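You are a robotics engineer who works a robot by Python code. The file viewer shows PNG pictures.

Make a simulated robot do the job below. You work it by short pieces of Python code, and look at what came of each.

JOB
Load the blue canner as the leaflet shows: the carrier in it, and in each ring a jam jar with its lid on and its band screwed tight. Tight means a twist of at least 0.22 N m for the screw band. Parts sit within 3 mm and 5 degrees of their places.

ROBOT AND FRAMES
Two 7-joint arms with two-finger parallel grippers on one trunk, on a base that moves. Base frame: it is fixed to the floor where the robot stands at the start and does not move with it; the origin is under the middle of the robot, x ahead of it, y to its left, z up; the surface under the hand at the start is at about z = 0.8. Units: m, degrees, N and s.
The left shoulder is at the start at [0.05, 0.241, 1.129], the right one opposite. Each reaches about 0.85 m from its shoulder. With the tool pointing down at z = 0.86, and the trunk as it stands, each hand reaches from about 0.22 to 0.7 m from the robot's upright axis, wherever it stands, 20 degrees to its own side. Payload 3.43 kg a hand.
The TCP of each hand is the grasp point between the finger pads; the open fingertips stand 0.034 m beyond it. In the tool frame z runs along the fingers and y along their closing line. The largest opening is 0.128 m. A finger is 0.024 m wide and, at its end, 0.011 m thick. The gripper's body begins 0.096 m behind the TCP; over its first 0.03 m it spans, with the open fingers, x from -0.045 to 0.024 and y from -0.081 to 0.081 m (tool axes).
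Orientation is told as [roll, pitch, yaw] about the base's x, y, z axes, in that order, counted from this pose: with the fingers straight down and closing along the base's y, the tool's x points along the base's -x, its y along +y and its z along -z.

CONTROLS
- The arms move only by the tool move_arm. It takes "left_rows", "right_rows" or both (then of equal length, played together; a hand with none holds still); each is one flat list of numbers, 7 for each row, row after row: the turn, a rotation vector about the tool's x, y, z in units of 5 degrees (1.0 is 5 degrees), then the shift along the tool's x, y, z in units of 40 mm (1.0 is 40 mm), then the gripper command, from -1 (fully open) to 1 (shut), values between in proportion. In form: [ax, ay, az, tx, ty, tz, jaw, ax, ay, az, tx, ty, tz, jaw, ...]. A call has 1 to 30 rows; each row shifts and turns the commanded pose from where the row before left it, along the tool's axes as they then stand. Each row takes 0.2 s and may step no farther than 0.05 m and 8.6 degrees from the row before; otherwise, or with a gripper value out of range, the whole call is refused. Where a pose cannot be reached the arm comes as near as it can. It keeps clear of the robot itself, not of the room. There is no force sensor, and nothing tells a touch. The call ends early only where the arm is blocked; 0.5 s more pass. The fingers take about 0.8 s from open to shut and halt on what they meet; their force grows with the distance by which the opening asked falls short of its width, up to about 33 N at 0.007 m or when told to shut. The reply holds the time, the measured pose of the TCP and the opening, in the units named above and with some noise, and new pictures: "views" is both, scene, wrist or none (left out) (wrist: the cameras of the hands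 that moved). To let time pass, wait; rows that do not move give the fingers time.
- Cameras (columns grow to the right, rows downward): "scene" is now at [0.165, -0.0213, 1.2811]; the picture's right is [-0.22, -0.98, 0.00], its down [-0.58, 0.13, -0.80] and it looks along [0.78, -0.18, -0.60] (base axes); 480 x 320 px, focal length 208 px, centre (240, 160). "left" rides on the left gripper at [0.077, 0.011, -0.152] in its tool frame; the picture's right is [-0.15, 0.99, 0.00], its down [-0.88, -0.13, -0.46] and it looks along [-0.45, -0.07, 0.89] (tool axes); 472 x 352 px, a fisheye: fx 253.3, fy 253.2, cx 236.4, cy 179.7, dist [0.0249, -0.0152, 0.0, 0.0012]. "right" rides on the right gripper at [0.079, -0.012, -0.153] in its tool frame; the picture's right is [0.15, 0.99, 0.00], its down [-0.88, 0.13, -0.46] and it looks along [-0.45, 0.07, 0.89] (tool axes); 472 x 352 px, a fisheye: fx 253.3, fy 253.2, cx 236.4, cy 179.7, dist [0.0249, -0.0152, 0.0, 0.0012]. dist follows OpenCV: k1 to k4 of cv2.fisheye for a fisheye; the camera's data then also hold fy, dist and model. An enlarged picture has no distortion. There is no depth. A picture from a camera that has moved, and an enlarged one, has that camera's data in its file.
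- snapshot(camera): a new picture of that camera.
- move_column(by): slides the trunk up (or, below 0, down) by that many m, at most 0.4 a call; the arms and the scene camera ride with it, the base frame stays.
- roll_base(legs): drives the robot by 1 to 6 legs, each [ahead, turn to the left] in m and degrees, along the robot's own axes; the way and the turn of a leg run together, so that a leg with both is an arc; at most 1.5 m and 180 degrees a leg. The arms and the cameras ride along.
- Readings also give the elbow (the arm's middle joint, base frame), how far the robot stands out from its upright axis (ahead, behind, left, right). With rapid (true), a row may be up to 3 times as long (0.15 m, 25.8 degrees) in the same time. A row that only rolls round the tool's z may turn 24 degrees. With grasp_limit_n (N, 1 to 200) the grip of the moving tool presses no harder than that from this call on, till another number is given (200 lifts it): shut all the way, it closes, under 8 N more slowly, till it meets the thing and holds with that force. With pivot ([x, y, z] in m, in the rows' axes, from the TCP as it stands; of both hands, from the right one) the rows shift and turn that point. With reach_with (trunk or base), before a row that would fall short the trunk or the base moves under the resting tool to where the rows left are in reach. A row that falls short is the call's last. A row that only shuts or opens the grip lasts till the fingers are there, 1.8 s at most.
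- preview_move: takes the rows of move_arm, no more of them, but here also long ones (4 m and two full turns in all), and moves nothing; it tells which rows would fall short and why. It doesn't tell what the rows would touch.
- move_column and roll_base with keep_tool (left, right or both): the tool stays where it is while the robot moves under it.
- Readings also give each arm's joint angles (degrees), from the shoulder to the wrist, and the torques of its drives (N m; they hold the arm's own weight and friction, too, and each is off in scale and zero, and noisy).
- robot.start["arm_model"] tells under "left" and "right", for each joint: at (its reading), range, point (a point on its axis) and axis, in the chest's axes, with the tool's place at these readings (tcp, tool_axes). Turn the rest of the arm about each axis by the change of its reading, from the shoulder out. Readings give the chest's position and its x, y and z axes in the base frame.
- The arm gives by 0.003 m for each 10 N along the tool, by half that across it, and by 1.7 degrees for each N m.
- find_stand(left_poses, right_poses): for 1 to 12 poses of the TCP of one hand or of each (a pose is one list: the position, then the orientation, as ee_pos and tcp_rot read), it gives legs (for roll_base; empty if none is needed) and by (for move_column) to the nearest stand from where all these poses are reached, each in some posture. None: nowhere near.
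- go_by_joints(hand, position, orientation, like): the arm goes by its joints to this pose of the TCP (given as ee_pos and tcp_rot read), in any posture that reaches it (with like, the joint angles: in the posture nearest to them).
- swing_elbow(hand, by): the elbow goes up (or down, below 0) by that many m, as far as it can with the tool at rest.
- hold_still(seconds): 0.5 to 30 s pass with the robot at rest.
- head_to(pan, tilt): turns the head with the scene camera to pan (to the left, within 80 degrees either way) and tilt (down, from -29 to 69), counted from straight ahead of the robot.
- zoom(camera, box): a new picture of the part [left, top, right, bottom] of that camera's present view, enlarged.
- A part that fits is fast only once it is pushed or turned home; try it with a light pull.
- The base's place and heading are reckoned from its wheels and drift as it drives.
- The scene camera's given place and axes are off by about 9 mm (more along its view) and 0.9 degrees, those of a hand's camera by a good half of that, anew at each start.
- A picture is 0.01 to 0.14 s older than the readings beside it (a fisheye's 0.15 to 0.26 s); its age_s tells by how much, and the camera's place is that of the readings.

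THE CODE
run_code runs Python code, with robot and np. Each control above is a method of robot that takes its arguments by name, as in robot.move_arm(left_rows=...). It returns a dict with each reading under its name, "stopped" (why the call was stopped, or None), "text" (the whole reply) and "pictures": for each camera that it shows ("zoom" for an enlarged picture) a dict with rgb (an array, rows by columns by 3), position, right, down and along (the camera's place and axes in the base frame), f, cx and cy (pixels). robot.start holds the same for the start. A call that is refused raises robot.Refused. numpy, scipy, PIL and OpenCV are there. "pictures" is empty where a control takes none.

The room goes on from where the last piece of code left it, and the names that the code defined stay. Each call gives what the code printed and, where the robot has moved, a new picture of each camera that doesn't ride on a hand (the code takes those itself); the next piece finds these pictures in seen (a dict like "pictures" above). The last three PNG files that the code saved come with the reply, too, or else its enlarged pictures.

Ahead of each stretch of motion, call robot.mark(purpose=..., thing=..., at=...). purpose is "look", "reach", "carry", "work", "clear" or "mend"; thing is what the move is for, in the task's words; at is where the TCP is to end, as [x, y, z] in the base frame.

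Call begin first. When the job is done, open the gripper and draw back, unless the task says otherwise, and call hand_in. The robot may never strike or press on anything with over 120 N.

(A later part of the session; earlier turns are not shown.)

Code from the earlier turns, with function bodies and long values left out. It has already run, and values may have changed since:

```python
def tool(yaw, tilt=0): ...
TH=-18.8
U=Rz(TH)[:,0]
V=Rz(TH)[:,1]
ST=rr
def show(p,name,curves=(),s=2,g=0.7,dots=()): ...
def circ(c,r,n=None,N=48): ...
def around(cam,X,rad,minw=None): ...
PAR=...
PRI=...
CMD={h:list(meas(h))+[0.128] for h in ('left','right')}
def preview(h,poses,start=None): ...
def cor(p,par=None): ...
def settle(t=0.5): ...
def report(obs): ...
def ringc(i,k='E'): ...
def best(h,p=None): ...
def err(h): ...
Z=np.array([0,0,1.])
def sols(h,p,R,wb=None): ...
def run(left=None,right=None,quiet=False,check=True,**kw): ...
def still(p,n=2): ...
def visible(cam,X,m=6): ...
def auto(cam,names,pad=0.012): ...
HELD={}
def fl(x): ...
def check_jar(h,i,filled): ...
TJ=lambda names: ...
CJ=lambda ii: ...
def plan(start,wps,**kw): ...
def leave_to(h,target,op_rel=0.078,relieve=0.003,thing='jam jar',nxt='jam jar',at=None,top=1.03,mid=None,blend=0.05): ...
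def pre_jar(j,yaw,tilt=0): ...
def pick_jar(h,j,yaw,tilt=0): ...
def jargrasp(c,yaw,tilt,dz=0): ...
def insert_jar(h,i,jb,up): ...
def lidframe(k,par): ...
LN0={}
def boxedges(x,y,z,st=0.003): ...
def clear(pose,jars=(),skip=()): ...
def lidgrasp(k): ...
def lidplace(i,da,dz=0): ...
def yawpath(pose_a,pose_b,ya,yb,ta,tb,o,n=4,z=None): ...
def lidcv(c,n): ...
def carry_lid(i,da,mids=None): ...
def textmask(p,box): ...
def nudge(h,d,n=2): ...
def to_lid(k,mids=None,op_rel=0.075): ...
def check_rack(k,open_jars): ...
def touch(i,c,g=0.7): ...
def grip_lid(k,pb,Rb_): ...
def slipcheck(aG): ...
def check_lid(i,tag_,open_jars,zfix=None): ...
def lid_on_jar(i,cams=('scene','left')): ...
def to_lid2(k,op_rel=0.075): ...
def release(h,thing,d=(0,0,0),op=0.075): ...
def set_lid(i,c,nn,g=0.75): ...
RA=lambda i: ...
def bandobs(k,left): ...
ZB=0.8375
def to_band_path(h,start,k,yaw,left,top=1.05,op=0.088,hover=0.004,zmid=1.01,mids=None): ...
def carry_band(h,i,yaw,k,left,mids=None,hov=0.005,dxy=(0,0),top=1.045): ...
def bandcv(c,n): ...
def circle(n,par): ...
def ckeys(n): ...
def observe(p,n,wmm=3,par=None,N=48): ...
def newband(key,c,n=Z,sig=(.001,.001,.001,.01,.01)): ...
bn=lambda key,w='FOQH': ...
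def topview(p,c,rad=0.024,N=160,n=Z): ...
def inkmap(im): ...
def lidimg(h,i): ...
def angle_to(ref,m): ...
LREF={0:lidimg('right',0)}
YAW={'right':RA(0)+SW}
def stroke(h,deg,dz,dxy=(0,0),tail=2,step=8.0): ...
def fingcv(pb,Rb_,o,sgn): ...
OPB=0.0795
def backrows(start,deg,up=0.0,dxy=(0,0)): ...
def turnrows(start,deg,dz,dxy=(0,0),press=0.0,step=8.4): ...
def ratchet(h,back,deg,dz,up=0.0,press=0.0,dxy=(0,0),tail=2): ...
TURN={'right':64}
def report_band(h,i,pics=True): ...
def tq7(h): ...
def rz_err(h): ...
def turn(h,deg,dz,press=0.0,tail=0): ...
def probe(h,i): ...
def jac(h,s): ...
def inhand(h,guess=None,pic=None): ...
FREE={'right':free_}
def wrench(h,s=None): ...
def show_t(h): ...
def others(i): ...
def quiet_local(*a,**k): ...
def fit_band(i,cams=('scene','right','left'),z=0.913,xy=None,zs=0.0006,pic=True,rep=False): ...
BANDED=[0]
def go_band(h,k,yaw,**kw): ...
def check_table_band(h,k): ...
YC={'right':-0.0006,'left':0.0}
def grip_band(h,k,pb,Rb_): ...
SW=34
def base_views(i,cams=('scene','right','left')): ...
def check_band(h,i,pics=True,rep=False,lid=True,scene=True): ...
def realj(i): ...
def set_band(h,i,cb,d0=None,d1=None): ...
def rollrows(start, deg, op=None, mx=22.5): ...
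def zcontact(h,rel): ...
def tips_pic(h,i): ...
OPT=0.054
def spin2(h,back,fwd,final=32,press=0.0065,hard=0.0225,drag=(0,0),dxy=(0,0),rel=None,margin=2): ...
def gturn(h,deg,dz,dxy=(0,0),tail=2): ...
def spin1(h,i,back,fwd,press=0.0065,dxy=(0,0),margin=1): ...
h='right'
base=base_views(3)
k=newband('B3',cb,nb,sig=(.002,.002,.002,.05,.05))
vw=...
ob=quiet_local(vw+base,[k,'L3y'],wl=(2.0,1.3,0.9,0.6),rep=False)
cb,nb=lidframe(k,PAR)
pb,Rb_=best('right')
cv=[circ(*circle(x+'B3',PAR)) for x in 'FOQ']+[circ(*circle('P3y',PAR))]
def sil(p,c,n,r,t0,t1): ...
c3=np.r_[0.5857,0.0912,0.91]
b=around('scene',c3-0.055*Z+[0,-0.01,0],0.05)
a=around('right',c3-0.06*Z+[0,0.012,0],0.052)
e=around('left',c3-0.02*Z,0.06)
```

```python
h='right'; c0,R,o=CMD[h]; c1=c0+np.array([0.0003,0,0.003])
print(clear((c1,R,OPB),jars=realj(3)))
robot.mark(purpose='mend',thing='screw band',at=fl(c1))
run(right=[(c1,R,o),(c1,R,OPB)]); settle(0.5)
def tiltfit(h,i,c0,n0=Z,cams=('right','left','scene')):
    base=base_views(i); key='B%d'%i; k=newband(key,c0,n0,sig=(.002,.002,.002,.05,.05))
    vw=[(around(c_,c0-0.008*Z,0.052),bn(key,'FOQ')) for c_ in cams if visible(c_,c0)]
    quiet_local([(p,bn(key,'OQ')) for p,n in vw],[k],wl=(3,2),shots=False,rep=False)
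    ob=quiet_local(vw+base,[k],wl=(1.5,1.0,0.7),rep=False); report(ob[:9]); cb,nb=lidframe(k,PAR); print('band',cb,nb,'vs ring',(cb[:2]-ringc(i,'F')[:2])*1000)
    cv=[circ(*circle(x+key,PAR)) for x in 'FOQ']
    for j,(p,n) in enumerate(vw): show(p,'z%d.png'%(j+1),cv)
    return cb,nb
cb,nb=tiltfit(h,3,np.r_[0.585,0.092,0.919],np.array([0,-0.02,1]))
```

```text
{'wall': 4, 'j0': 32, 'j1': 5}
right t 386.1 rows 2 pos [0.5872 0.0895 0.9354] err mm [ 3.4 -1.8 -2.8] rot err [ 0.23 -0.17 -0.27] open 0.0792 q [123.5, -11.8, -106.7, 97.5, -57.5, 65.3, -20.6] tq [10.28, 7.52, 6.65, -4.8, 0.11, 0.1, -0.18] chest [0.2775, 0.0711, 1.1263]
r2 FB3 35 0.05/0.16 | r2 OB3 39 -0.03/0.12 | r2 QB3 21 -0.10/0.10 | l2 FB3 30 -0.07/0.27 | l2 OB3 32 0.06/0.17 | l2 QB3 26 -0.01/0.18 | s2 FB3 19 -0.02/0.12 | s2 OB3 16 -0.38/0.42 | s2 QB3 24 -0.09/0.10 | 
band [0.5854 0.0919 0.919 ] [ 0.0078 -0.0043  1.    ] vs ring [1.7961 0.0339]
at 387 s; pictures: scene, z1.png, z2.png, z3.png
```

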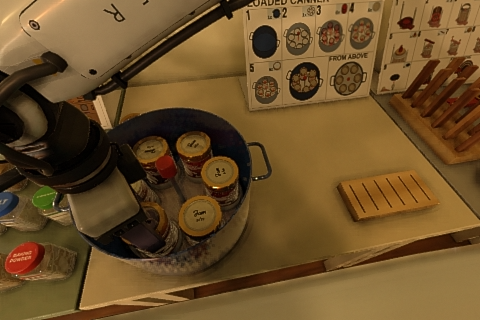

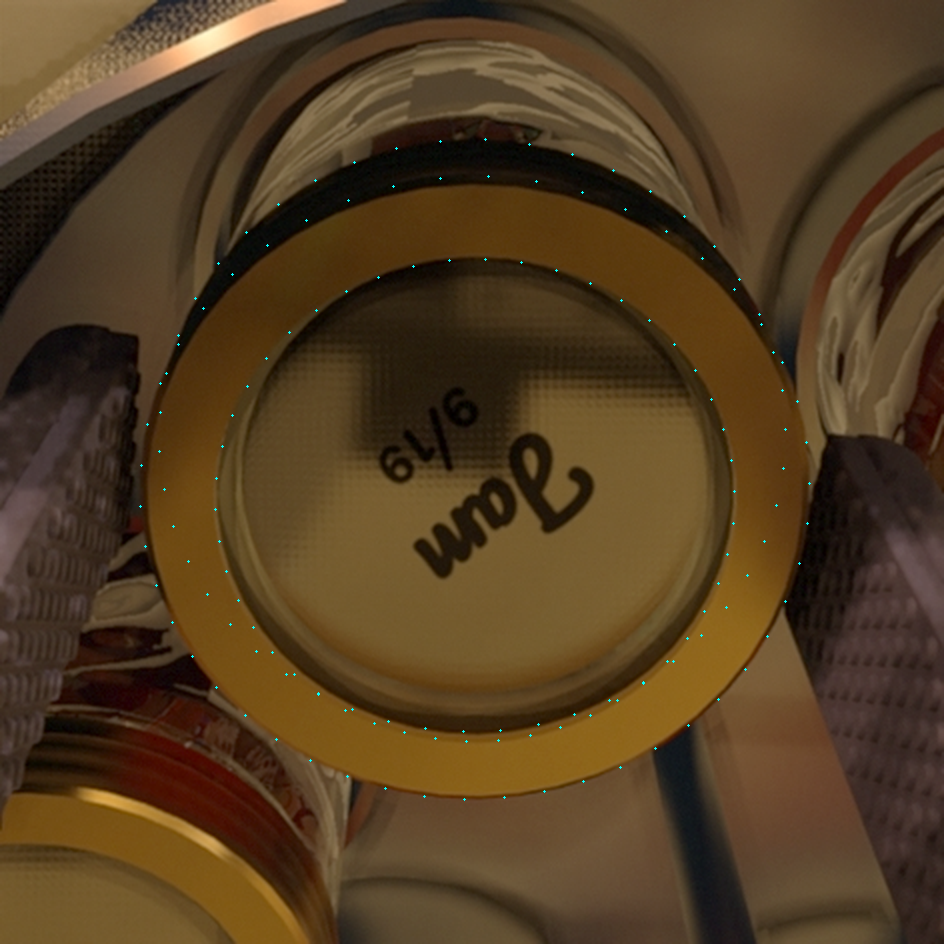

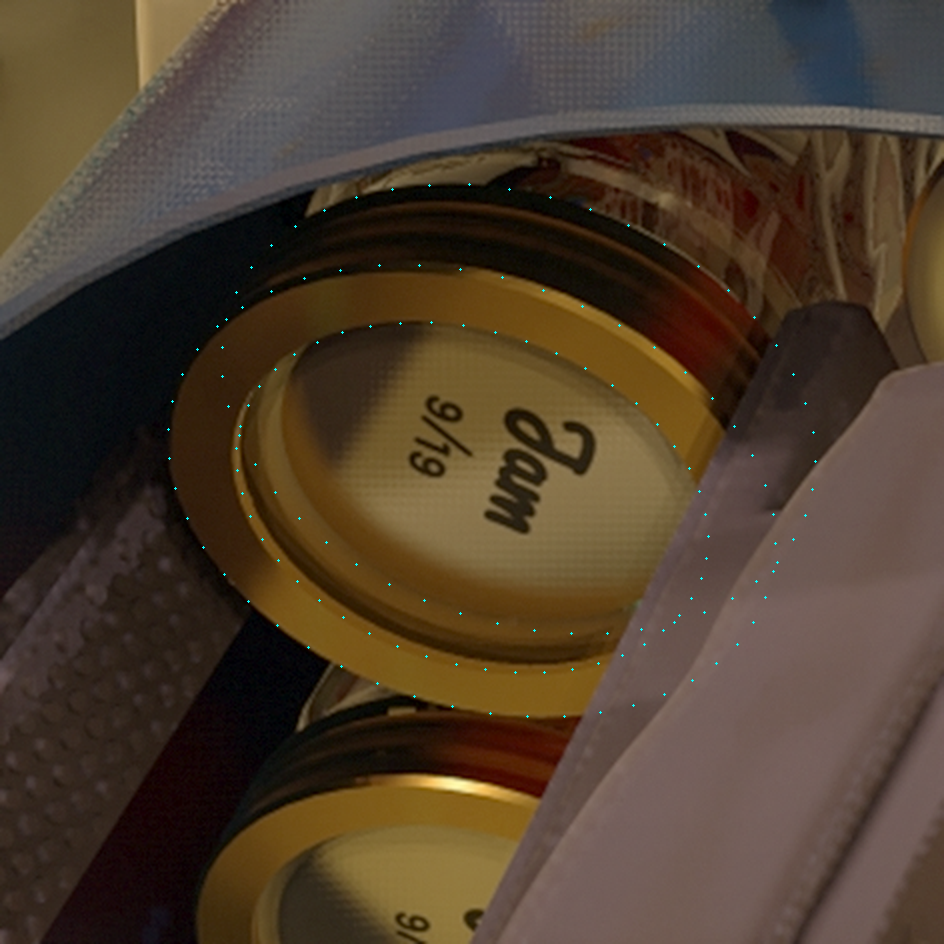

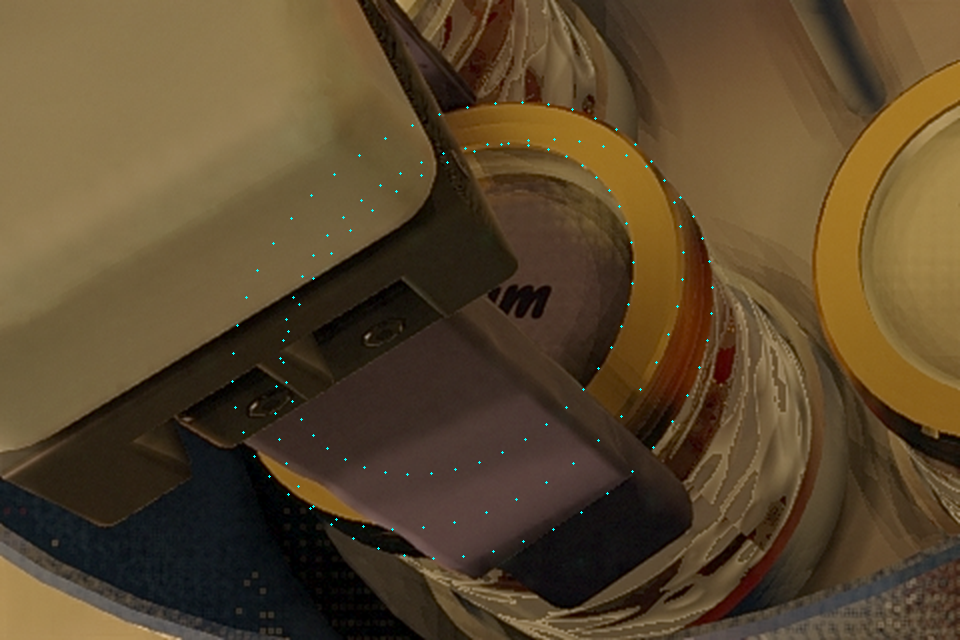

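```python
pb,Rb_=best(h); e=err(h)[0]; print('err',e*1000,'band in hand',Rb_.T@(cb-pb)*1000, 'cmd',CMD[h][0])
PAR['L3z'][:2]=cb[:2]; LREF[3]=lidimg(h,3); TURN[h]=0
def spin_from_open(h,i,xy,back,fwd,press=0.0065,margin=1):
    c0,R,o=CMD[h]; zc=zcontact(h,TURN[h]); xy=np.array(xy)
    P=[(np.r_[c0[:2],c0[2]+0.008],R,OPB),(np.r_[xy,zc+0.006],R,OPB)]
    P+=rollrows(P[-1],-back,OPT); R1=P[-1][1]
    P+=[(np.r_[xy,z],R1,OPT) for z in (zc+0.002,zc-0.003,zc-press)]; P+=turnrows(P[-1],24,0.0); P+=rollrows(P[-1],fwd-24)
    cl=[min(list(clear((np.r_[p[:2],p[2] if j<2 else max(p[2],zc-0.003)],Q,o_),jars=realj(i),skip=('table',)).values())+[99]) for j,(p,Q,o_) in enumerate(P)]; print(len(P),cl); assert min(cl)>=margin
    run(**{h:still(P,2)}); YAW[h]+=back-fwd; TURN[h]+=fwd
robot.mark(purpose='work',thing='screw band',at=fl(np.r_[cb[:2],0.9467]))
spin_from_open(h,3,cb[:2]-[0.0012,-0.0003],100,235,press=0.007); la=probe(h,3)
cb,nb=tiltfit(h,3,np.r_[cb[:2],0.916],cams=('right','left'))
```

```text
err [ 2.9147 -1.8979 -2.1594] band in hand [ 2.6486 -0.9984 17.0162] cmd [0.5838 0.0913 0.9382]
25 [5, 7, 21, 21, 19, 15, 10, 8, 8, 8, 8, 9, 11, 13, 16, 16, 16, 17, 11, 8, 9, 9, 13, 17, 16]
right t 392.1 rows 27 pos [0.5856 0.0938 0.9507] err mm [1.4 1.6 5.1] rot err [ 0.04 -0.28 -0.07] open 0.0539 q [128.5, -12.8, -108.1, 96.4, -51.4, 63.8, 110.8] tq [6.95, 3.61, 0.84, -1.06, -0.09, 0.42, -0.15] chest [0.2763, 0.0711, 1.1261]
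turn 235 lid 1.25 rel 233.75 tq7 -0.15 rz -0.07 dz 5.1 z 0.9507
r2 FB3 32 0.05/0.12 | r2 OB3 34 -0.03/0.04 | r2 QB3 19 0.01/0.06 | l2 FB3 31 -0.07/0.20 | l2 OB3 25 0.07/0.15 | l2 QB3 30 -0.01/0.09 | s2 can 61 0.25/0.48 | s2 OB0 35 0.05/0.11 | s2 QB0 31 0.05/0.11 | 
band [0.5855 0.092  0.9155] [0.0053 0.0014 1.    ] vs ring [1.8935 0.0458]
at 392 s; pictures: scene, z1.png, z2.png
```

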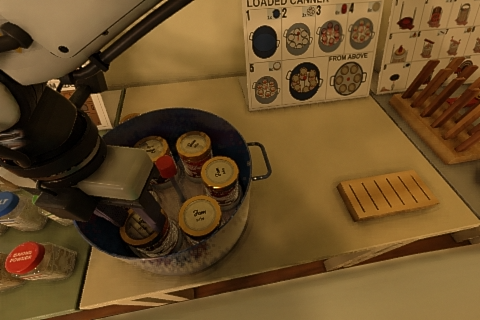

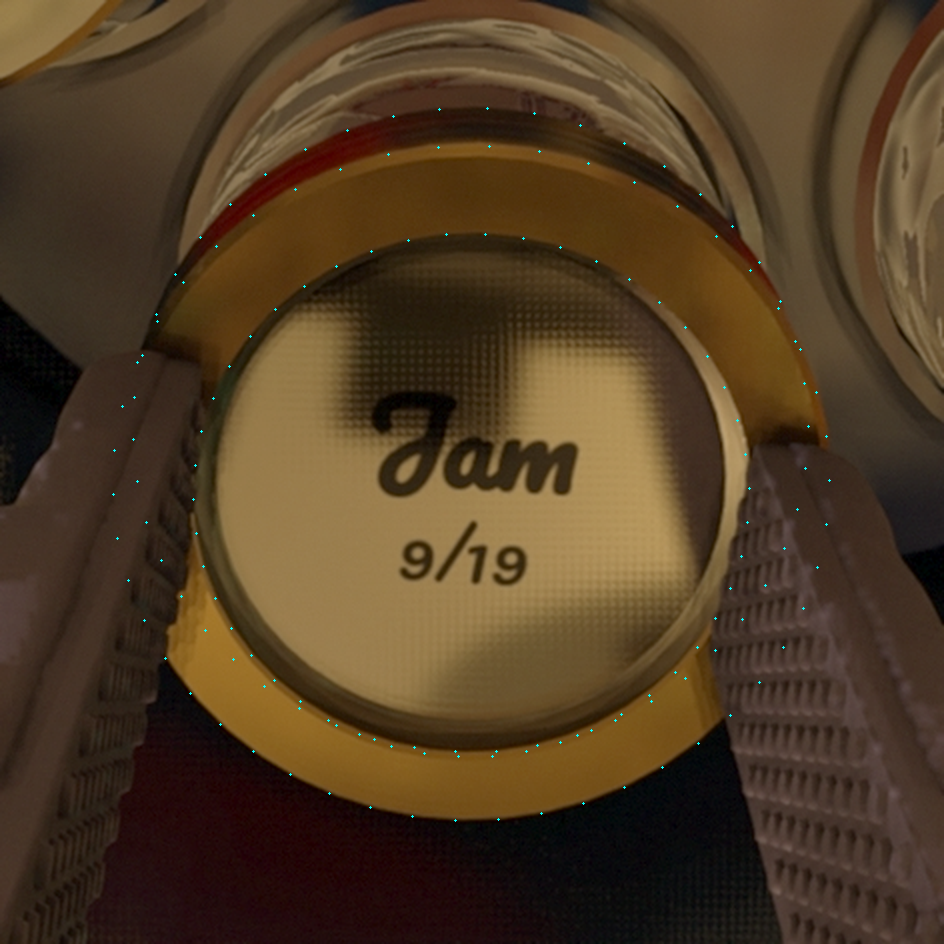

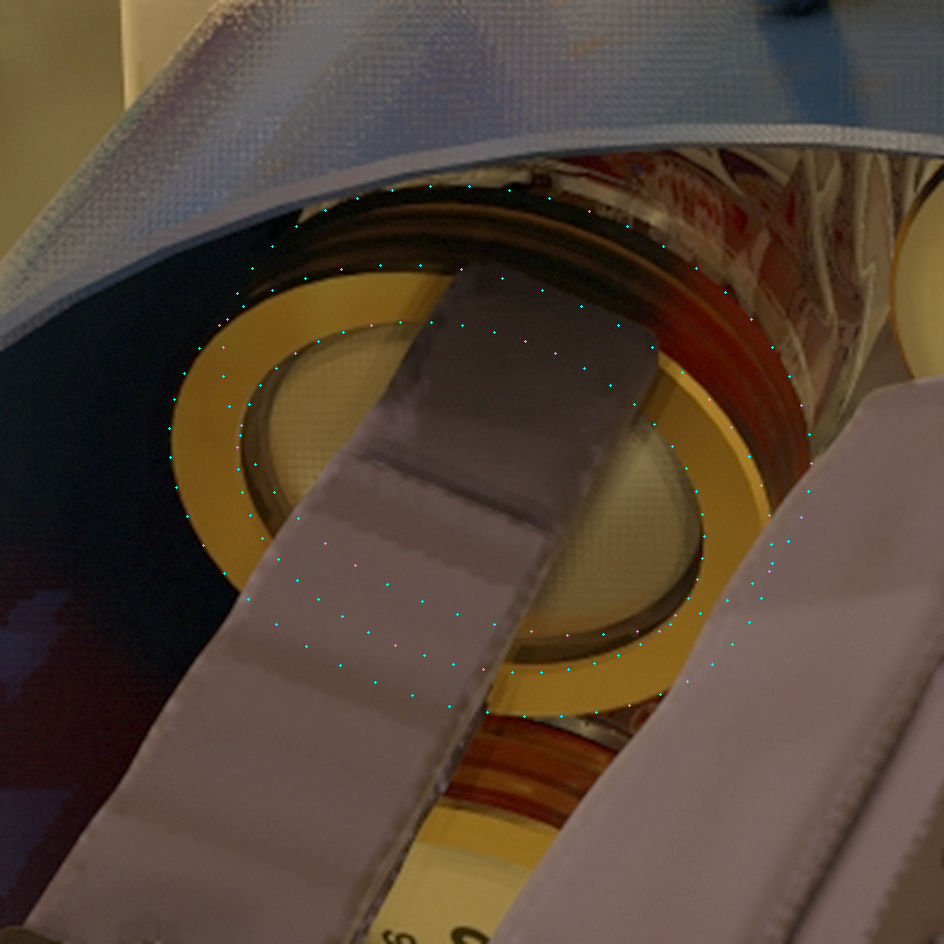

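```python
spin2('right',236,206,final=34,hard=0.021,rel=240,press=0.007,dxy=(-0.0008,-0.0003)); probe('right',3); tips_pic('right',3)
```

```text
34 [26, 26, 20, 12, 8, 8, 8, 11, 18, 28, 25, 15, 9, 8, 8, 8, 9, 14, 22, 29, 18, 11, 8, 8, 8, 10, 12, 13, 13, 15, 17, 20, 24, 27]
right t 399.6 rows 0 pos [0.5861 0.0926 0.9466] err mm [ 2.7  0.7 21. ] rot err [-0.04 -0.36  0.63] open 0.054 q [125.4, -12.4, -106.6, 96.5, -55.3, 65.6, 116.4] tq [-1.61, -8.17, -9.17, 5.79, -0.04, -1.12, 0.24] chest [0.2751, 0.07, 1.127]
399.6 tq7 0.24 rz 0.63 j7 116.4 [  5.87   0.63 -67.98   0.68   0.6   -0.42] 0.054 dz 21.0
400.1 tq7 0.15 rz 0.53 j7 116.5 [  5.36   0.82 -67.18   0.61   0.53  -0.33] 0.054 dz 21.0
turn 475 lid 17.75 rel 457.25 tq7 0.15 rz 0.53 dz 21.0 z 0.9466
at 400 s; pictures: scene, z1.png, z2.png
```

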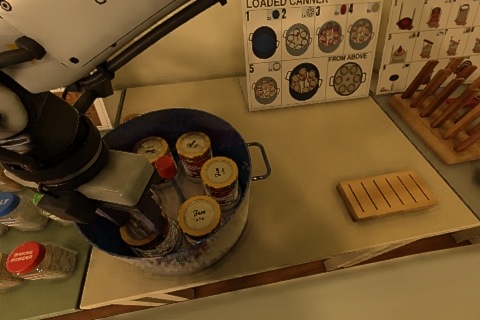

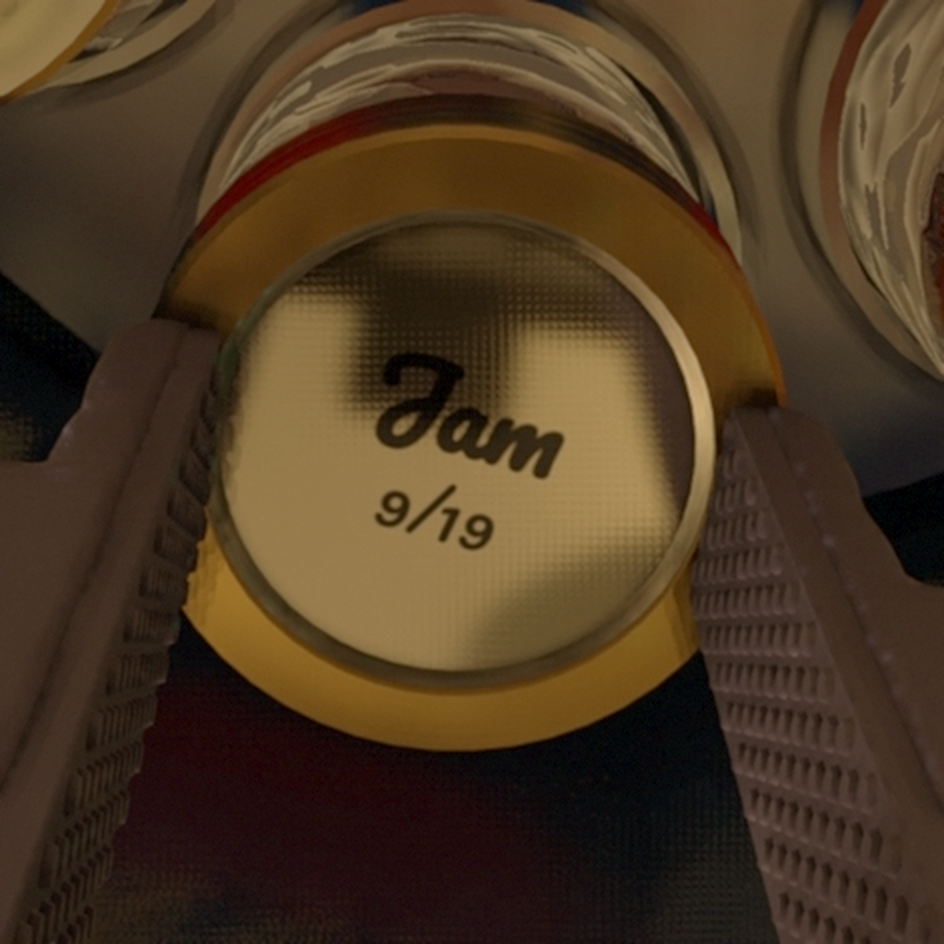

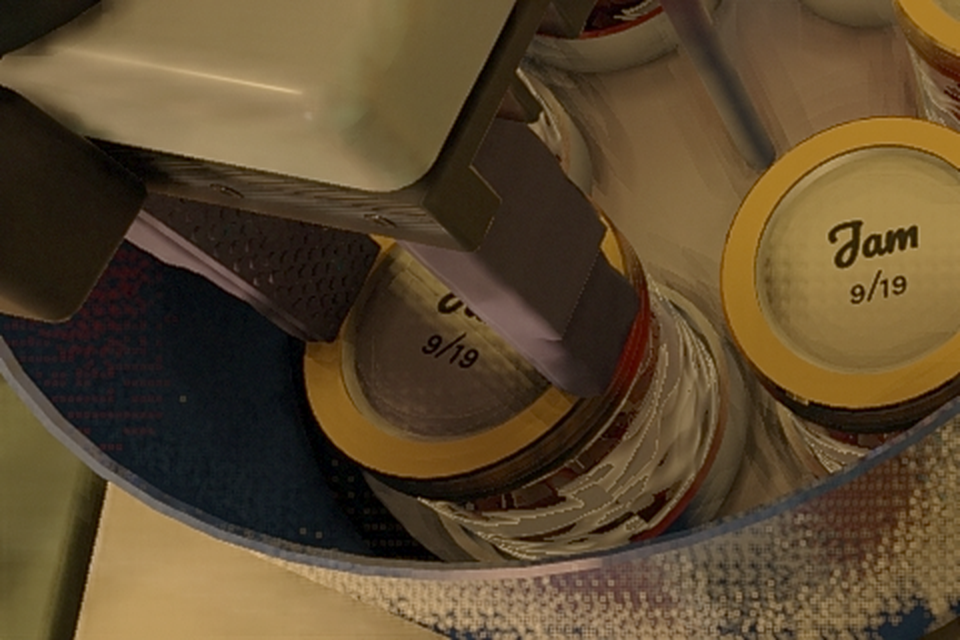

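```python
BANDED.append(3)
h='right'; c0,R,o=CMD[h]; PK=0.62*U-0.09*V+1.08*Z
p=plan(CMD[h],[(np.r_[c0[:2],1.045],R,o,0.04),(PK,R,0.10)],vend=0.3)
cl=[min(list(clear(x,skip=('table',)).values())+[99]) for x in p]; print(cl)
robot.mark(purpose='clear',thing='screw band',at=fl(PK)); run(right=still(p))
fit_band(3,cams=('scene','left','right'),pic=False)
h='left'; print(CMD[h][0]@U,CMD[h][0]@V,ST['left_joint angles'],ST["left joints allow a turn about the tool's z of"] if "left joints allow a turn about the tool's z of" in ST else None)
g=np.r_[PAR['b6'][:2],ZB]
for y in range(-180,180,20):
    print(y,clear((g,tool(TH+y),0.088),skip=('table',)),sols('left',g,tool(TH+y),-1),sols('left',np.r_[ringc(2,'F')[:2],0.94],tool(TH+y),-1))
```

```text
[27, 29, 35, 99, 99, 99, 99, 99, 99, 99, 99, 99, 99, 99]
right t 403.4 rows 16 pos [ 0.5539 -0.2871  1.0775] err mm [-4.  -2.1 -2.5] rot err [ 0.15 -0.13 -0.27] open 0.0998 q [134.9, 53.7, -109.0, 110.9, -59.7, 97.8, 76.2] tq [10.56, -6.4, 6.95, -3.84, 0.04, 0.02, -0.14] chest [0.278, 0.0713, 1.1276]
band 3 [0.5846 0.0914 0.9128] [-0.     0.001  1.   ] vs ring [ 1.  -0.5]
0.6800000000000002 0.5000000000000001 [122.0, 61.6, -91.1, 90.8, 111.3, -109.4, -29.9] None
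-180 {'leaf': 3} (9, array([  85,   12,  -92,   29,   91,  -84, -163])) (20, array([  99,   47,  -90,  124,   99,  -92, -103]))
-160 {'leaf': 1} (27, array([  82,   12,  -80,   29,   79,  -88, -143])) (20, array([ 99,  47, -90, 124,  99, -92, -83]))
-140 {'leaf': 2} (27, array([  82,   12,  -80,   29,   79,  -88, -123])) (20, array([ 99,  47, -90, 124,  99, -92, -63]))
-120 {'leaf': 6} (27, array([  82,   12,  -80,   29,   79,  -88, -103])) (20, array([ 99,  47, -90, 124,  99, -92, -43]))
-100 {'leaf': 34} (27, array([ 82,  12, -80,  29,  79, -88, -83])) (20, array([ 99,  47, -90, 124,  99, -92, -23]))
-80 {'leaf': 26} (27, array([ 82,  12, -80,  29,  79, -88, -63])) (20, array([ 99,  47, -90, 124,  99, -92,  -3]))
-60 {'leaf': 11} (27, array([ 82,  12, -80,  29,  79, -88, -43])) (20, array([ 99,  47, -90, 124,  99, -92,  17]))
-40 {'leaf': 6} (27, array([ 82,  12, -80,  29,  79, -88, -23])) (20, array([ 99,  47, -90, 124,  99, -92,  37]))
-20 {'leaf': 3} (27, array([ 82,  12, -80,  29,  79, -88,  -3])) (20, array([ 99,  47, -90, 124,  99, -92,  57]))
0 {'leaf': 3} (27, array([ 82,  12, -80,  29,  79, -88,  17])) (20, array([ 99,  47, -90, 124,  99, -92,  77]))
20 {'leaf': 9} (27, array([ 82,  12, -80,  29,  79, -88,  37])) (20, array([ 99,  47, -90, 124,  99, -92,  97]))
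40 {'leaf': 26} (27, array([ 82,  12, -80,  29,  79, -88,  57])) (20, array([ 99,  47, -90, 124,  99, -92, 117]))
60 {} (27, array([ 82,  12, -80,  29,  79, -88,  77])) (20, array([ 99,  47, -90, 124,  99, -92, 137]))
80 {} (27, array([ 82,  12, -80,  29,  79, -88,  97])) (20, array([ 131,   39, -126,  124,  113,  -68,  150]))
100 {'leaf': 26} (27, array([ 82,  12, -80,  29,  79, -88, 117])) (7, array([ 140,   32, -138,  124,  120,  -58,  165]))
120 {'leaf': 11} (27, array([ 82,  12, -80,  29,  79, -88, 137])) (10, array([  84,   45,  -73,  124,   93, -103, -162]))
140 {'leaf': 6} (19, array([ 74,   8, -44,  29,  44, -96, 153])) (20, array([  99,   47,  -90,  124,   99,  -92, -143]))
160 {'leaf': 3} (15, array([ 72,  -8,  23,  29, -24, -98, 156])) (20, array([  99,   47,  -90,  124,   99,  -92, -123]))
at 403 s; pictures: scene, 2509_zoom.png, 2510_zoom.png, 2511_zoom.png
```

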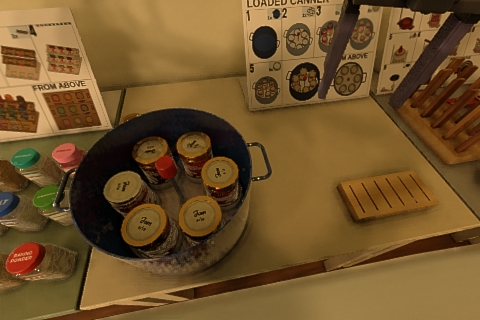

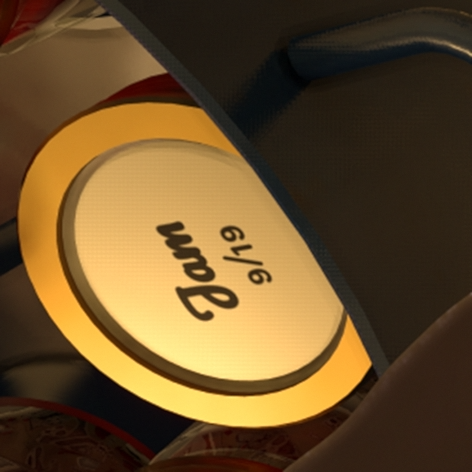

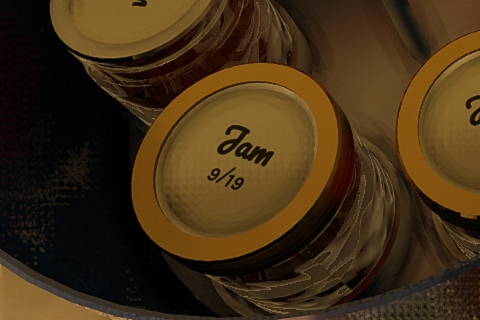

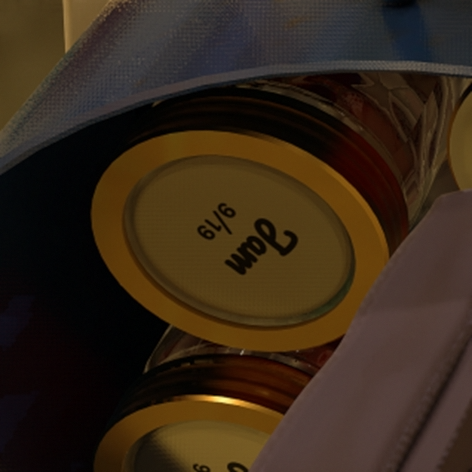

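```python
c6=np.r_[PAR['b6'][:2],0.817]; print({c_:visible(c_,c6) for c_ in ('scene','left','right')})
base_views(2); newband('t',c6)
cv=[circ(*circle(x+'t',PAR)) for x in 'FOQ']
show(around('scene',c6,0.07),'z1.png',cv)
if visible('left',c6): show(around('left',c6,0.07),'z2.png',cv)
if visible('right',c6): show(around('right',c6,0.07),'z3.png',cv)
h='left'; BL=[6]; g=np.r_[PAR['b6'][:2],ZB]; Rg=tool(TH-90)
p=plan(CMD[h],[(np.r_[g[:2],1.0]-0.02*U,Rg,0.094,0.08),(g+0.05*Z,Rg,0.094,0.02),(g+0.022*Z,Rg,0.094,0,0.55)],vend=0.15)
print(len(p),[clear(x,skip=('table',)) for x in p]); print(preview(h,p))
```

```text
{'scene': np.True_, 'left': np.True_, 'right': np.False_}
12 [{}, {}, {}, {}, {}, {}, {}, {}, {}, {}, {}, {'leaf': 40}]
every row is in reach
at 403 s; pictures: scene, z1.png, z2.png
```

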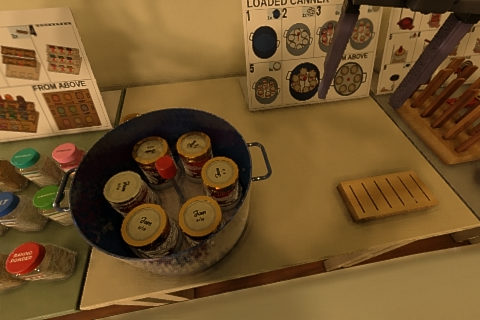

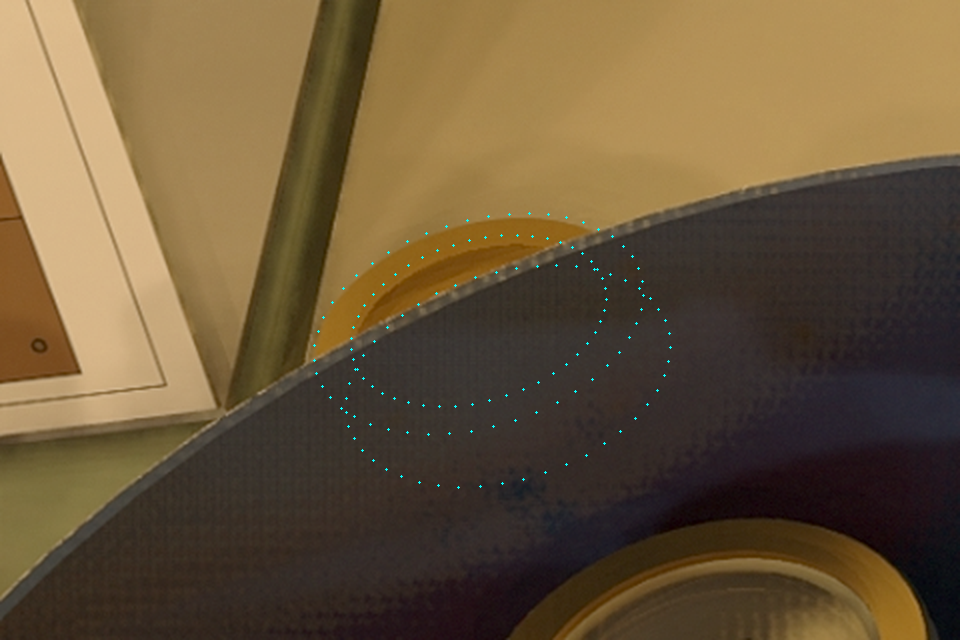

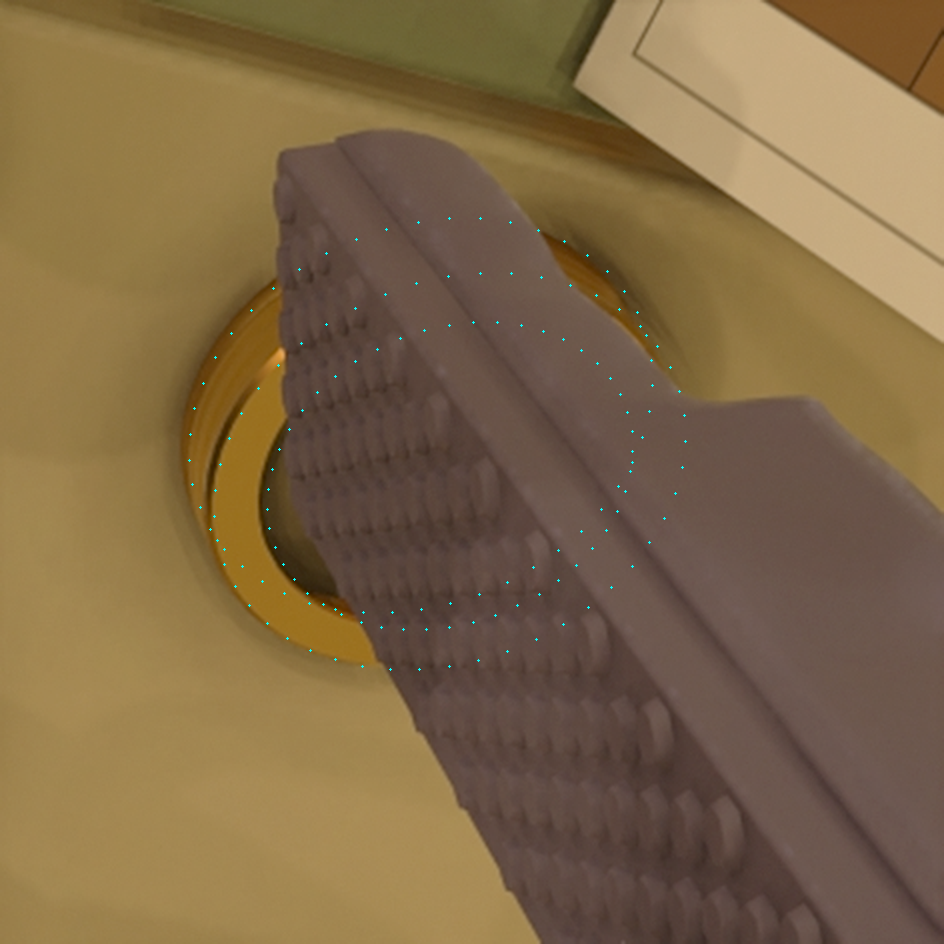

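```python
h='left'; PAR['b6'][:2]+=-0.001*U[:2]; g=np.r_[PAR['b6'][:2],ZB]
p=plan(CMD[h],[(np.r_[g[:2],1.0]-0.02*U,Rg,0.094,0.08),(g+0.045*Z,Rg,0.094,0.02),(g+0.007*Z,Rg,0.094,0,0.55)],vend=0.15)
print([clear(x,skip=('table',)) for x in p][-4:])
robot.mark(purpose='reach',thing='screw band',at=fl(g)); run(left=still(p))
c=np.r_[PAR['b6'][:2],0.817]; pb,Rb_=best(h); x,n=inhand(h,Rb_.T@(c-pb),'z1.png'); print('in hand (camera only)',x,n,'predicted',Rb_.T@(c-pb))
# band top is at z=0.817: range along the ray from the known height
kk=newband('t',pb+Rb_@x,sig=(.004,.004,.00005,.001,.001)); PAR[kk][2]=0.817; PRI[kk][0][2]=0.817
a=around(h,c,0.055); quiet_local([(a,'Ot Qt')],[kk],wl=(3,),shots=False); ob=quiet_local([(a,'Ft Ot Qt')]+auto(h,'can'),[kk],wl=(1.5,0.8)); report(ob)
PAR['b6'][:2]=PAR[kk][:2]; pb,Rb_=best(h); print('moved',(PAR[kk][:2]-c[:2])*1000,'in hand',Rb_.T@(PAR[kk][:3]-pb),'err',err(h)[0]*1000)
show(a,'z2.png',[circ(*circle(x_+'t',PAR)) for x_ in 'FOQ'])
```

```text
[{}, {}, {'leaf': 40}, {'leaf': 40}]
left t 406.3 rows 14 pos [0.9612 0.0676 0.8456] err mm [ 0.1 -0.5  1.1] rot err [ 0.03 -0.22  0.1 ] open 0.0937 q [87.1, 13.0, -96.1, 30.6, 94.2, -84.0, -72.1] tq [16.45, 0.93, 5.19, 0.02, 0.03, 0.01, -0.11] chest [0.2768, 0.0709, 1.1291]
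in hand (camera only) [-0.0005  0.0013  0.0317] [ 0.0139 -0.001  -0.9999] predicted [0.0003 0.0002 0.0288]
l2 Ft 35 0.08/0.08 | l2 Ot 40 -0.04/0.12 | l2 Qt 22 -1.06/1.06 | 
moved [ 0.8202 -0.605 ] in hand [0.0001 0.0012 0.03  ] err [-0.4605 -0.3085  2.5157]
at 406 s; pictures: scene, z1.png, z2.png
```

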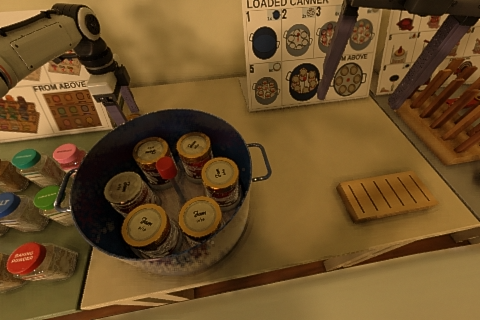

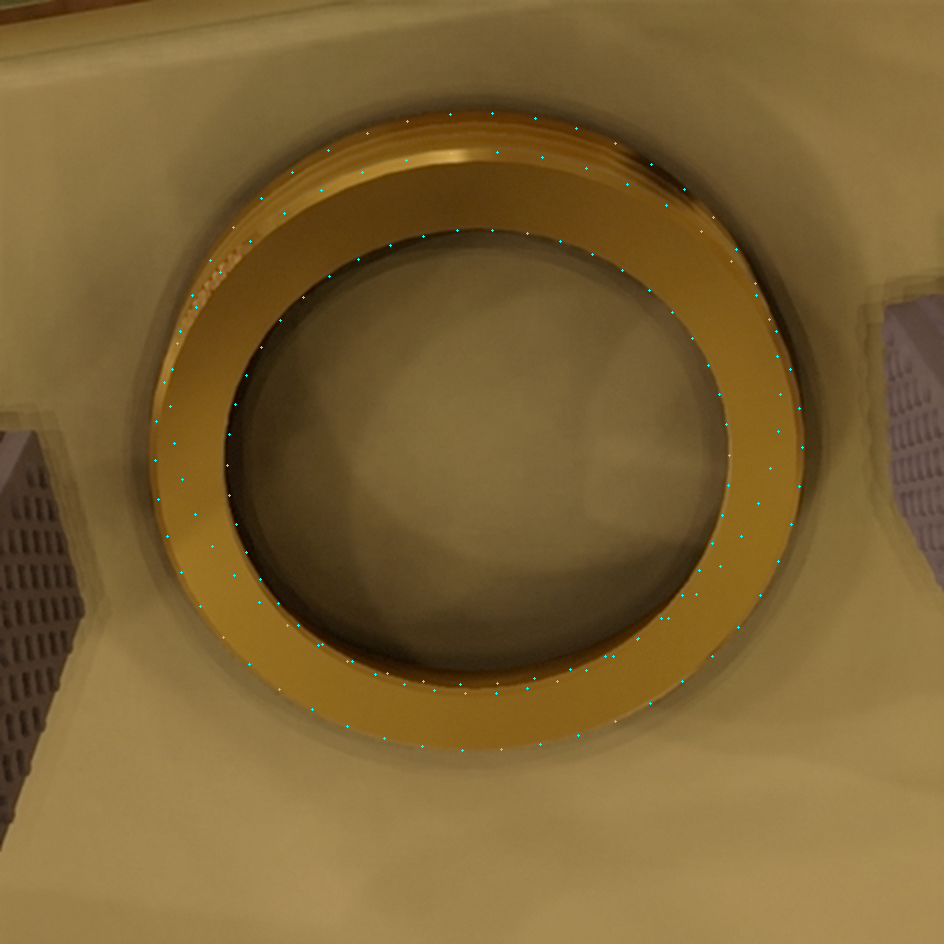

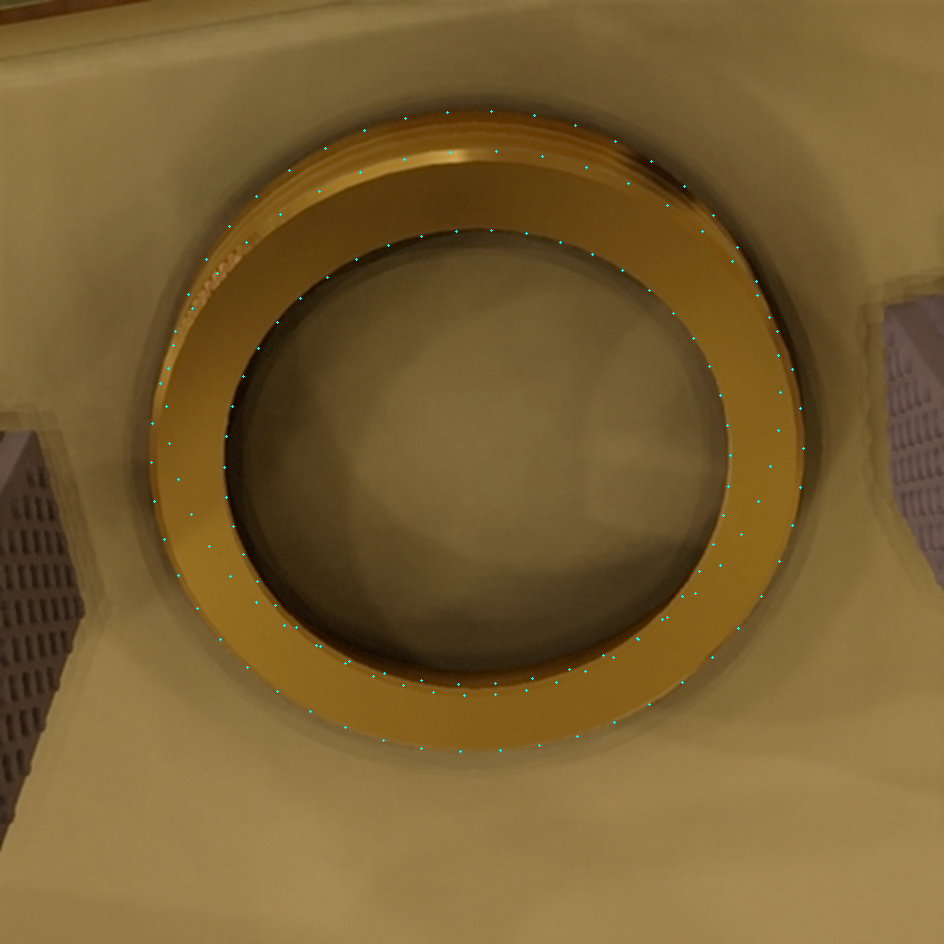

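```python
h='left'; YC['left']=0.0005
base_views(2,('scene','right')); lid_on_jar(2,cams=('scene','right'))
grip_band(h,6,pb-0.0008*Z,Rb_); print(ST['left_joint torques'])
x=HELD[h][0]; HELD[h]=(np.array([x[0]+0.4*(x[2]-0.0207),x[1],0.0207]),HELD[h][1]); print(HELD[h][0])
BL=[]; YAW[h]=RA(2)-180+SW-1; print(YAW[h]-TH)
carry_band(h,2,YAW[h],6,BL,hov=0.006)
FREE['left']=np.array(ST['left_joint torques'])
cb,nb=check_band(h,2,rep=True)
```

```text
s2 U2z 26 0.23/0.26 | s2 T2z 39 -0.14/0.16 | s2 P2z 55 0.03/0.11 | r2 U2z 18 -0.12/0.41 | r2 T2z 34 0.03/0.13 | r2 P2z 39 0.00/0.12 | 
L2z [675.3692 109.0776 910.5982   8.0789   9.7048] [0.1 0.1 0.1 3.9 2.8]
lid 2 off jar mm [-0.0247 -0.8529 -0.3518] [-0.0081 -0.0097  0.9999]
move mm [ 0.7386 -0.1394 -8.7174]
left t 408.3 rows 3 pos [0.9629 0.0679 0.8369] err mm [ 1.1 -0.1  1.1] rot err [ 0.03 -0.22  0.1 ] open 0.0709 q [86.1, 12.1, -95.9, 28.8, 93.9, -83.3, -72.9] tq [16.74, 0.64, 5.08, 0.26, 0.1, -0.06, -0.13] chest [0.2769, 0.0708, 1.1291]
opening 0.0709 in hand [-0.0017  0.      0.0229] [ 0.0144 -0.0026 -0.9999]
[16.9, 0.89, 5.34, -0.4, 0.14, -0.1, -0.11]
[-0.0008  0.      0.0207]
-56.332924663133284
16 [40, 132, 132, 132, 120, 94, 63, 38, 36, 39, 42, 43, 22, 14, 9, 9]
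left t 412.5 rows 18 pos [0.6752 0.1124 0.9566] err mm [0.  1.7 0.9] rot err [-0.17 -0.15  0.03] open 0.0709 q [109.7, 46.7, -98.4, 123.0, 104.4, -87.7, 19.0] tq [9.52, -0.56, 7.15, -0.88, 0.06, 0.02, -0.1] chest [0.2767, 0.0711, 1.1251]
l2 FB2 35 0.09/0.16 | l2 OB2 42 -0.08/0.16 | l2 QB2 23 -0.05/0.11 | l2 HB2 20 0.13/0.16 | l2 P2z 60 0.04/0.07 | s2 FB2 27 -0.25/0.25 | s2 OB2 25 0.00/0.24 | s2 QB2 17 0.12/0.37 | s2 HB2 13 -0.21/0.21 | s2 P2z 19 -0.01/0.23 | r2 FB2 38 0.00/0.13 | r2 OB2 30 0.22/0.24 | r2 QB2 17 0.37/0.37 | r2 HB2 26 -0.03/0.14 | r2 P2z 35 0.28/0.31 | s2 can 60 0.34/0.47 | s2 OB0 34 -0.03/0.07 | s2 QB0 30 0.10/0.17 | s2 OB1 35 -0.03/0.06 | s2 QB1 19 -0.09/0.18 | s2 OB3 37 -0.08/0.18 | s2 QB3 28 -0.23/0.23 | s2 OB4 34 -0.32/0.32 | s2 QB4 27 -0.08/0.15 | s2 OB5 37 -0.14/0.14 | s2 QB5 28 -0.02/0.07 | r2 can 7 -0.71/0.71 | r2 OB0 37 -0.38/0.38 | r2 QB0 16 0.06/0.21 | r2 OB1 35 0.24/0.33 | r2 QB1 27 0.11/0.16 | r2 OB5 37 -0.05/0.13 | r2 QB5 6 -0.14/0.32 | l2 can 28 0.47/0.57 | l2 OB1 16 -0.20/0.26 | l2 QB1 19 -0.11/0.18 | l2 OB3 30 0.00/0.10 | l2 QB3 22 -0.02/0.07 | l2 OB4 26 0.02/0.04 | l2 QB4 20 0.13/0.13 | 
band [0.6729 0.1107 0.9368] [0.001 0.007 1.   ] vs jar [-2.5  0.7] vs lid [-2.4  1.6] vs ring [-1.5 -0.3] | in hand [-0.5  0.3 20.4] err [-2.7  0.3  1.5]
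at 413 s; pictures: scene, z1.png, z2.png, z3.png
```

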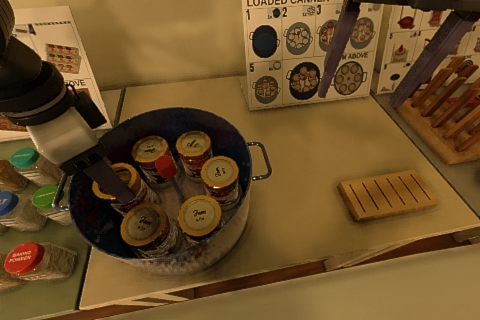

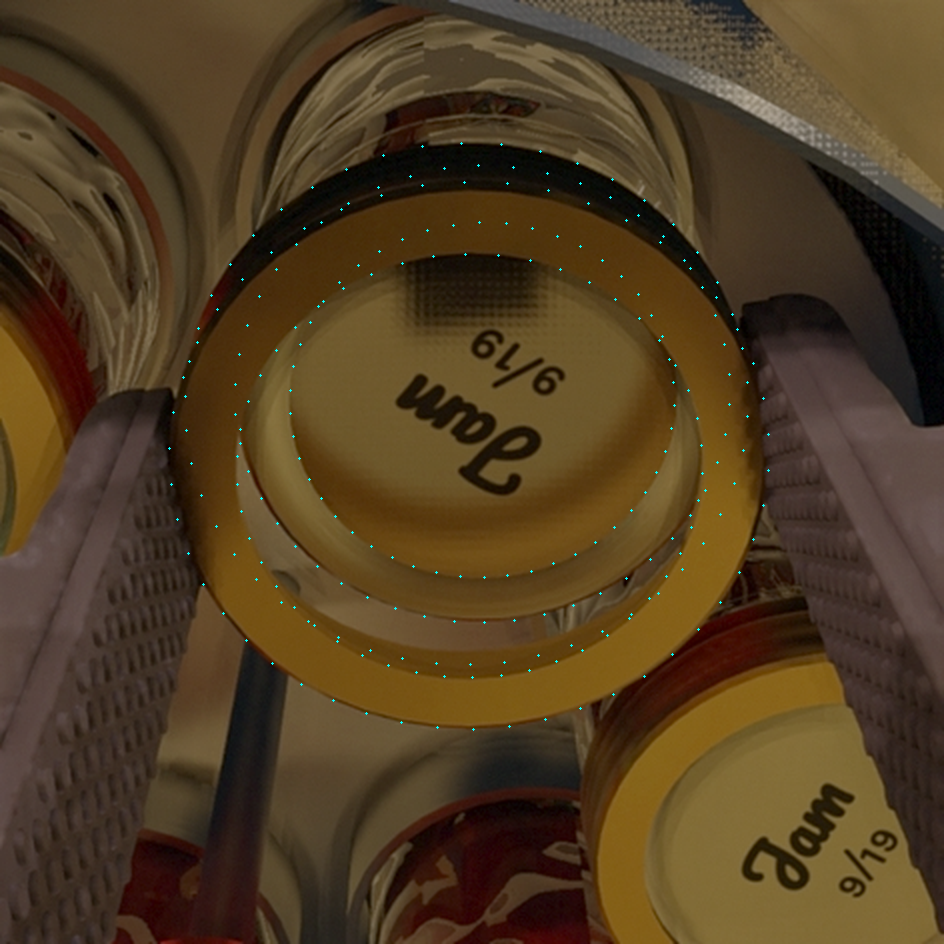

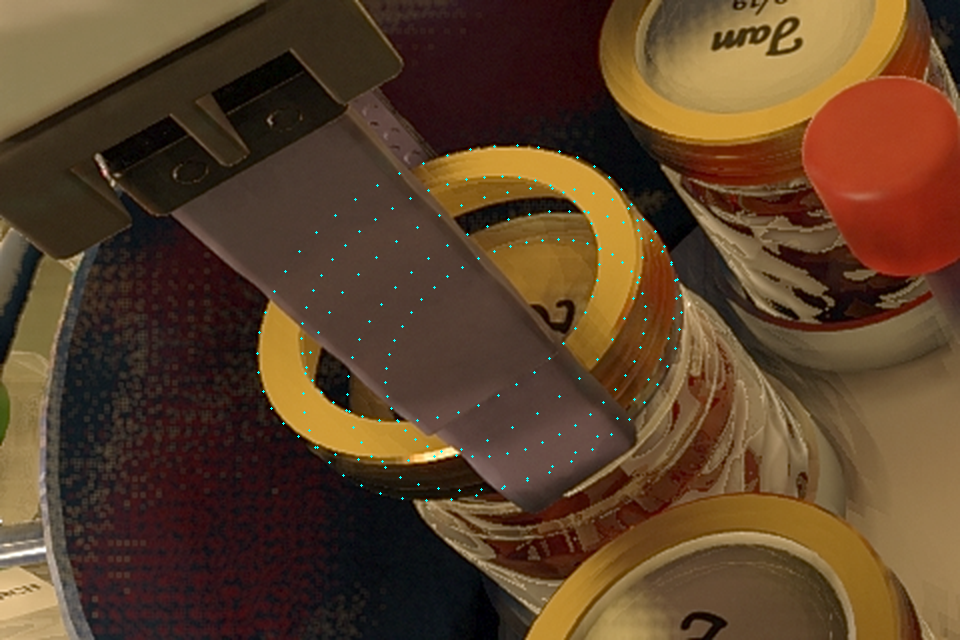

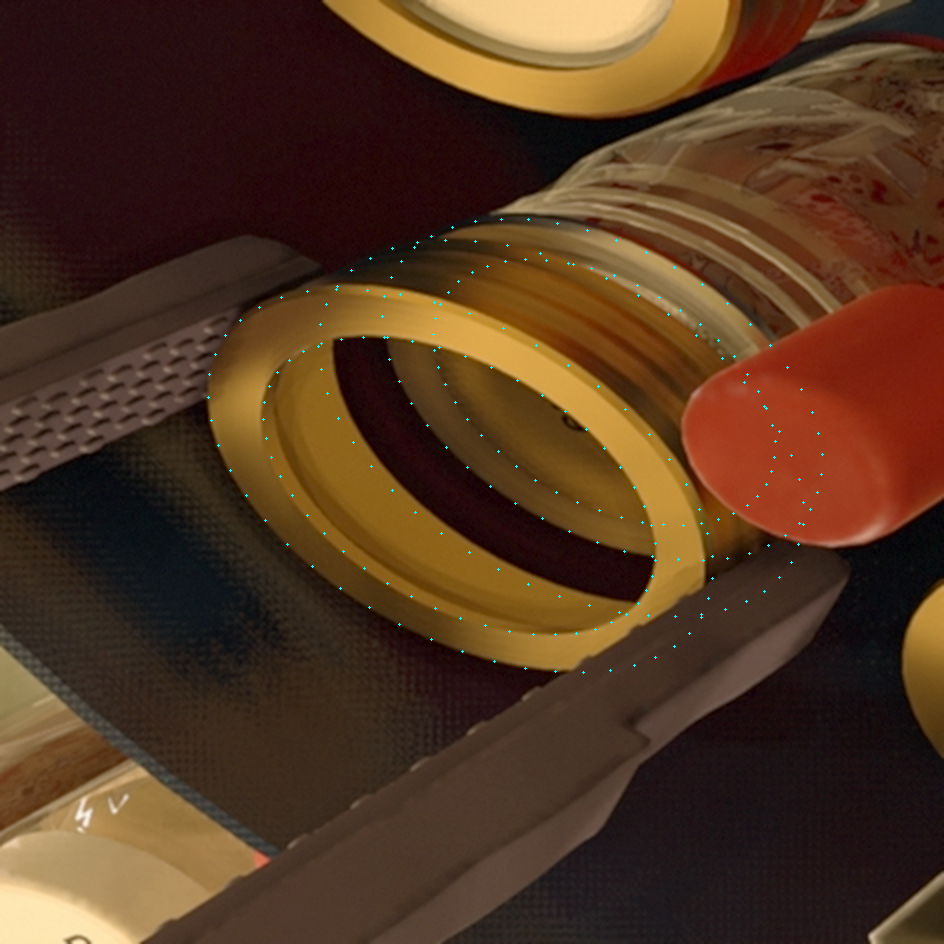

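```python
HELD[h]=(np.array([-0.0005,0.0003,0.0205]),HELD[h][1])
c0,R,o=CMD[h]; d=np.array([0.0021,-0.0013,-0.0058]); run(left=still([(c0+0.6*d,R,o),(c0+d,R,o)],2)); cb,nb=check_band(h,2)
FREE['left']=0.5*(FREE['left']+np.array(ST['left_joint torques']))
```

```text
left t 413.4 rows 4 pos [0.6759 0.1101 0.9494] err mm [-1.4  0.7 -0.5] rot err [-0.07 -0.12 -0.07] open 0.0709 q [109.6, 46.2, -100.1, 122.6, 103.5, -86.4, 18.7] tq [10.27, -0.39, 7.17, -0.34, 0.14, -0.13, -0.1] chest [0.2766, 0.071, 1.1273]
band [0.676  0.1089 0.9305] [0.001 0.006 1.   ] vs jar [ 0.6 -1.1] vs lid [ 0.6 -0.2] vs ring [ 1.6 -2.1] | in hand [-0.6  0.3 20.4] err [-1.8 -0.1  1. ]
at 413 s; pictures: scene, z1.png, z2.png, z3.png
```

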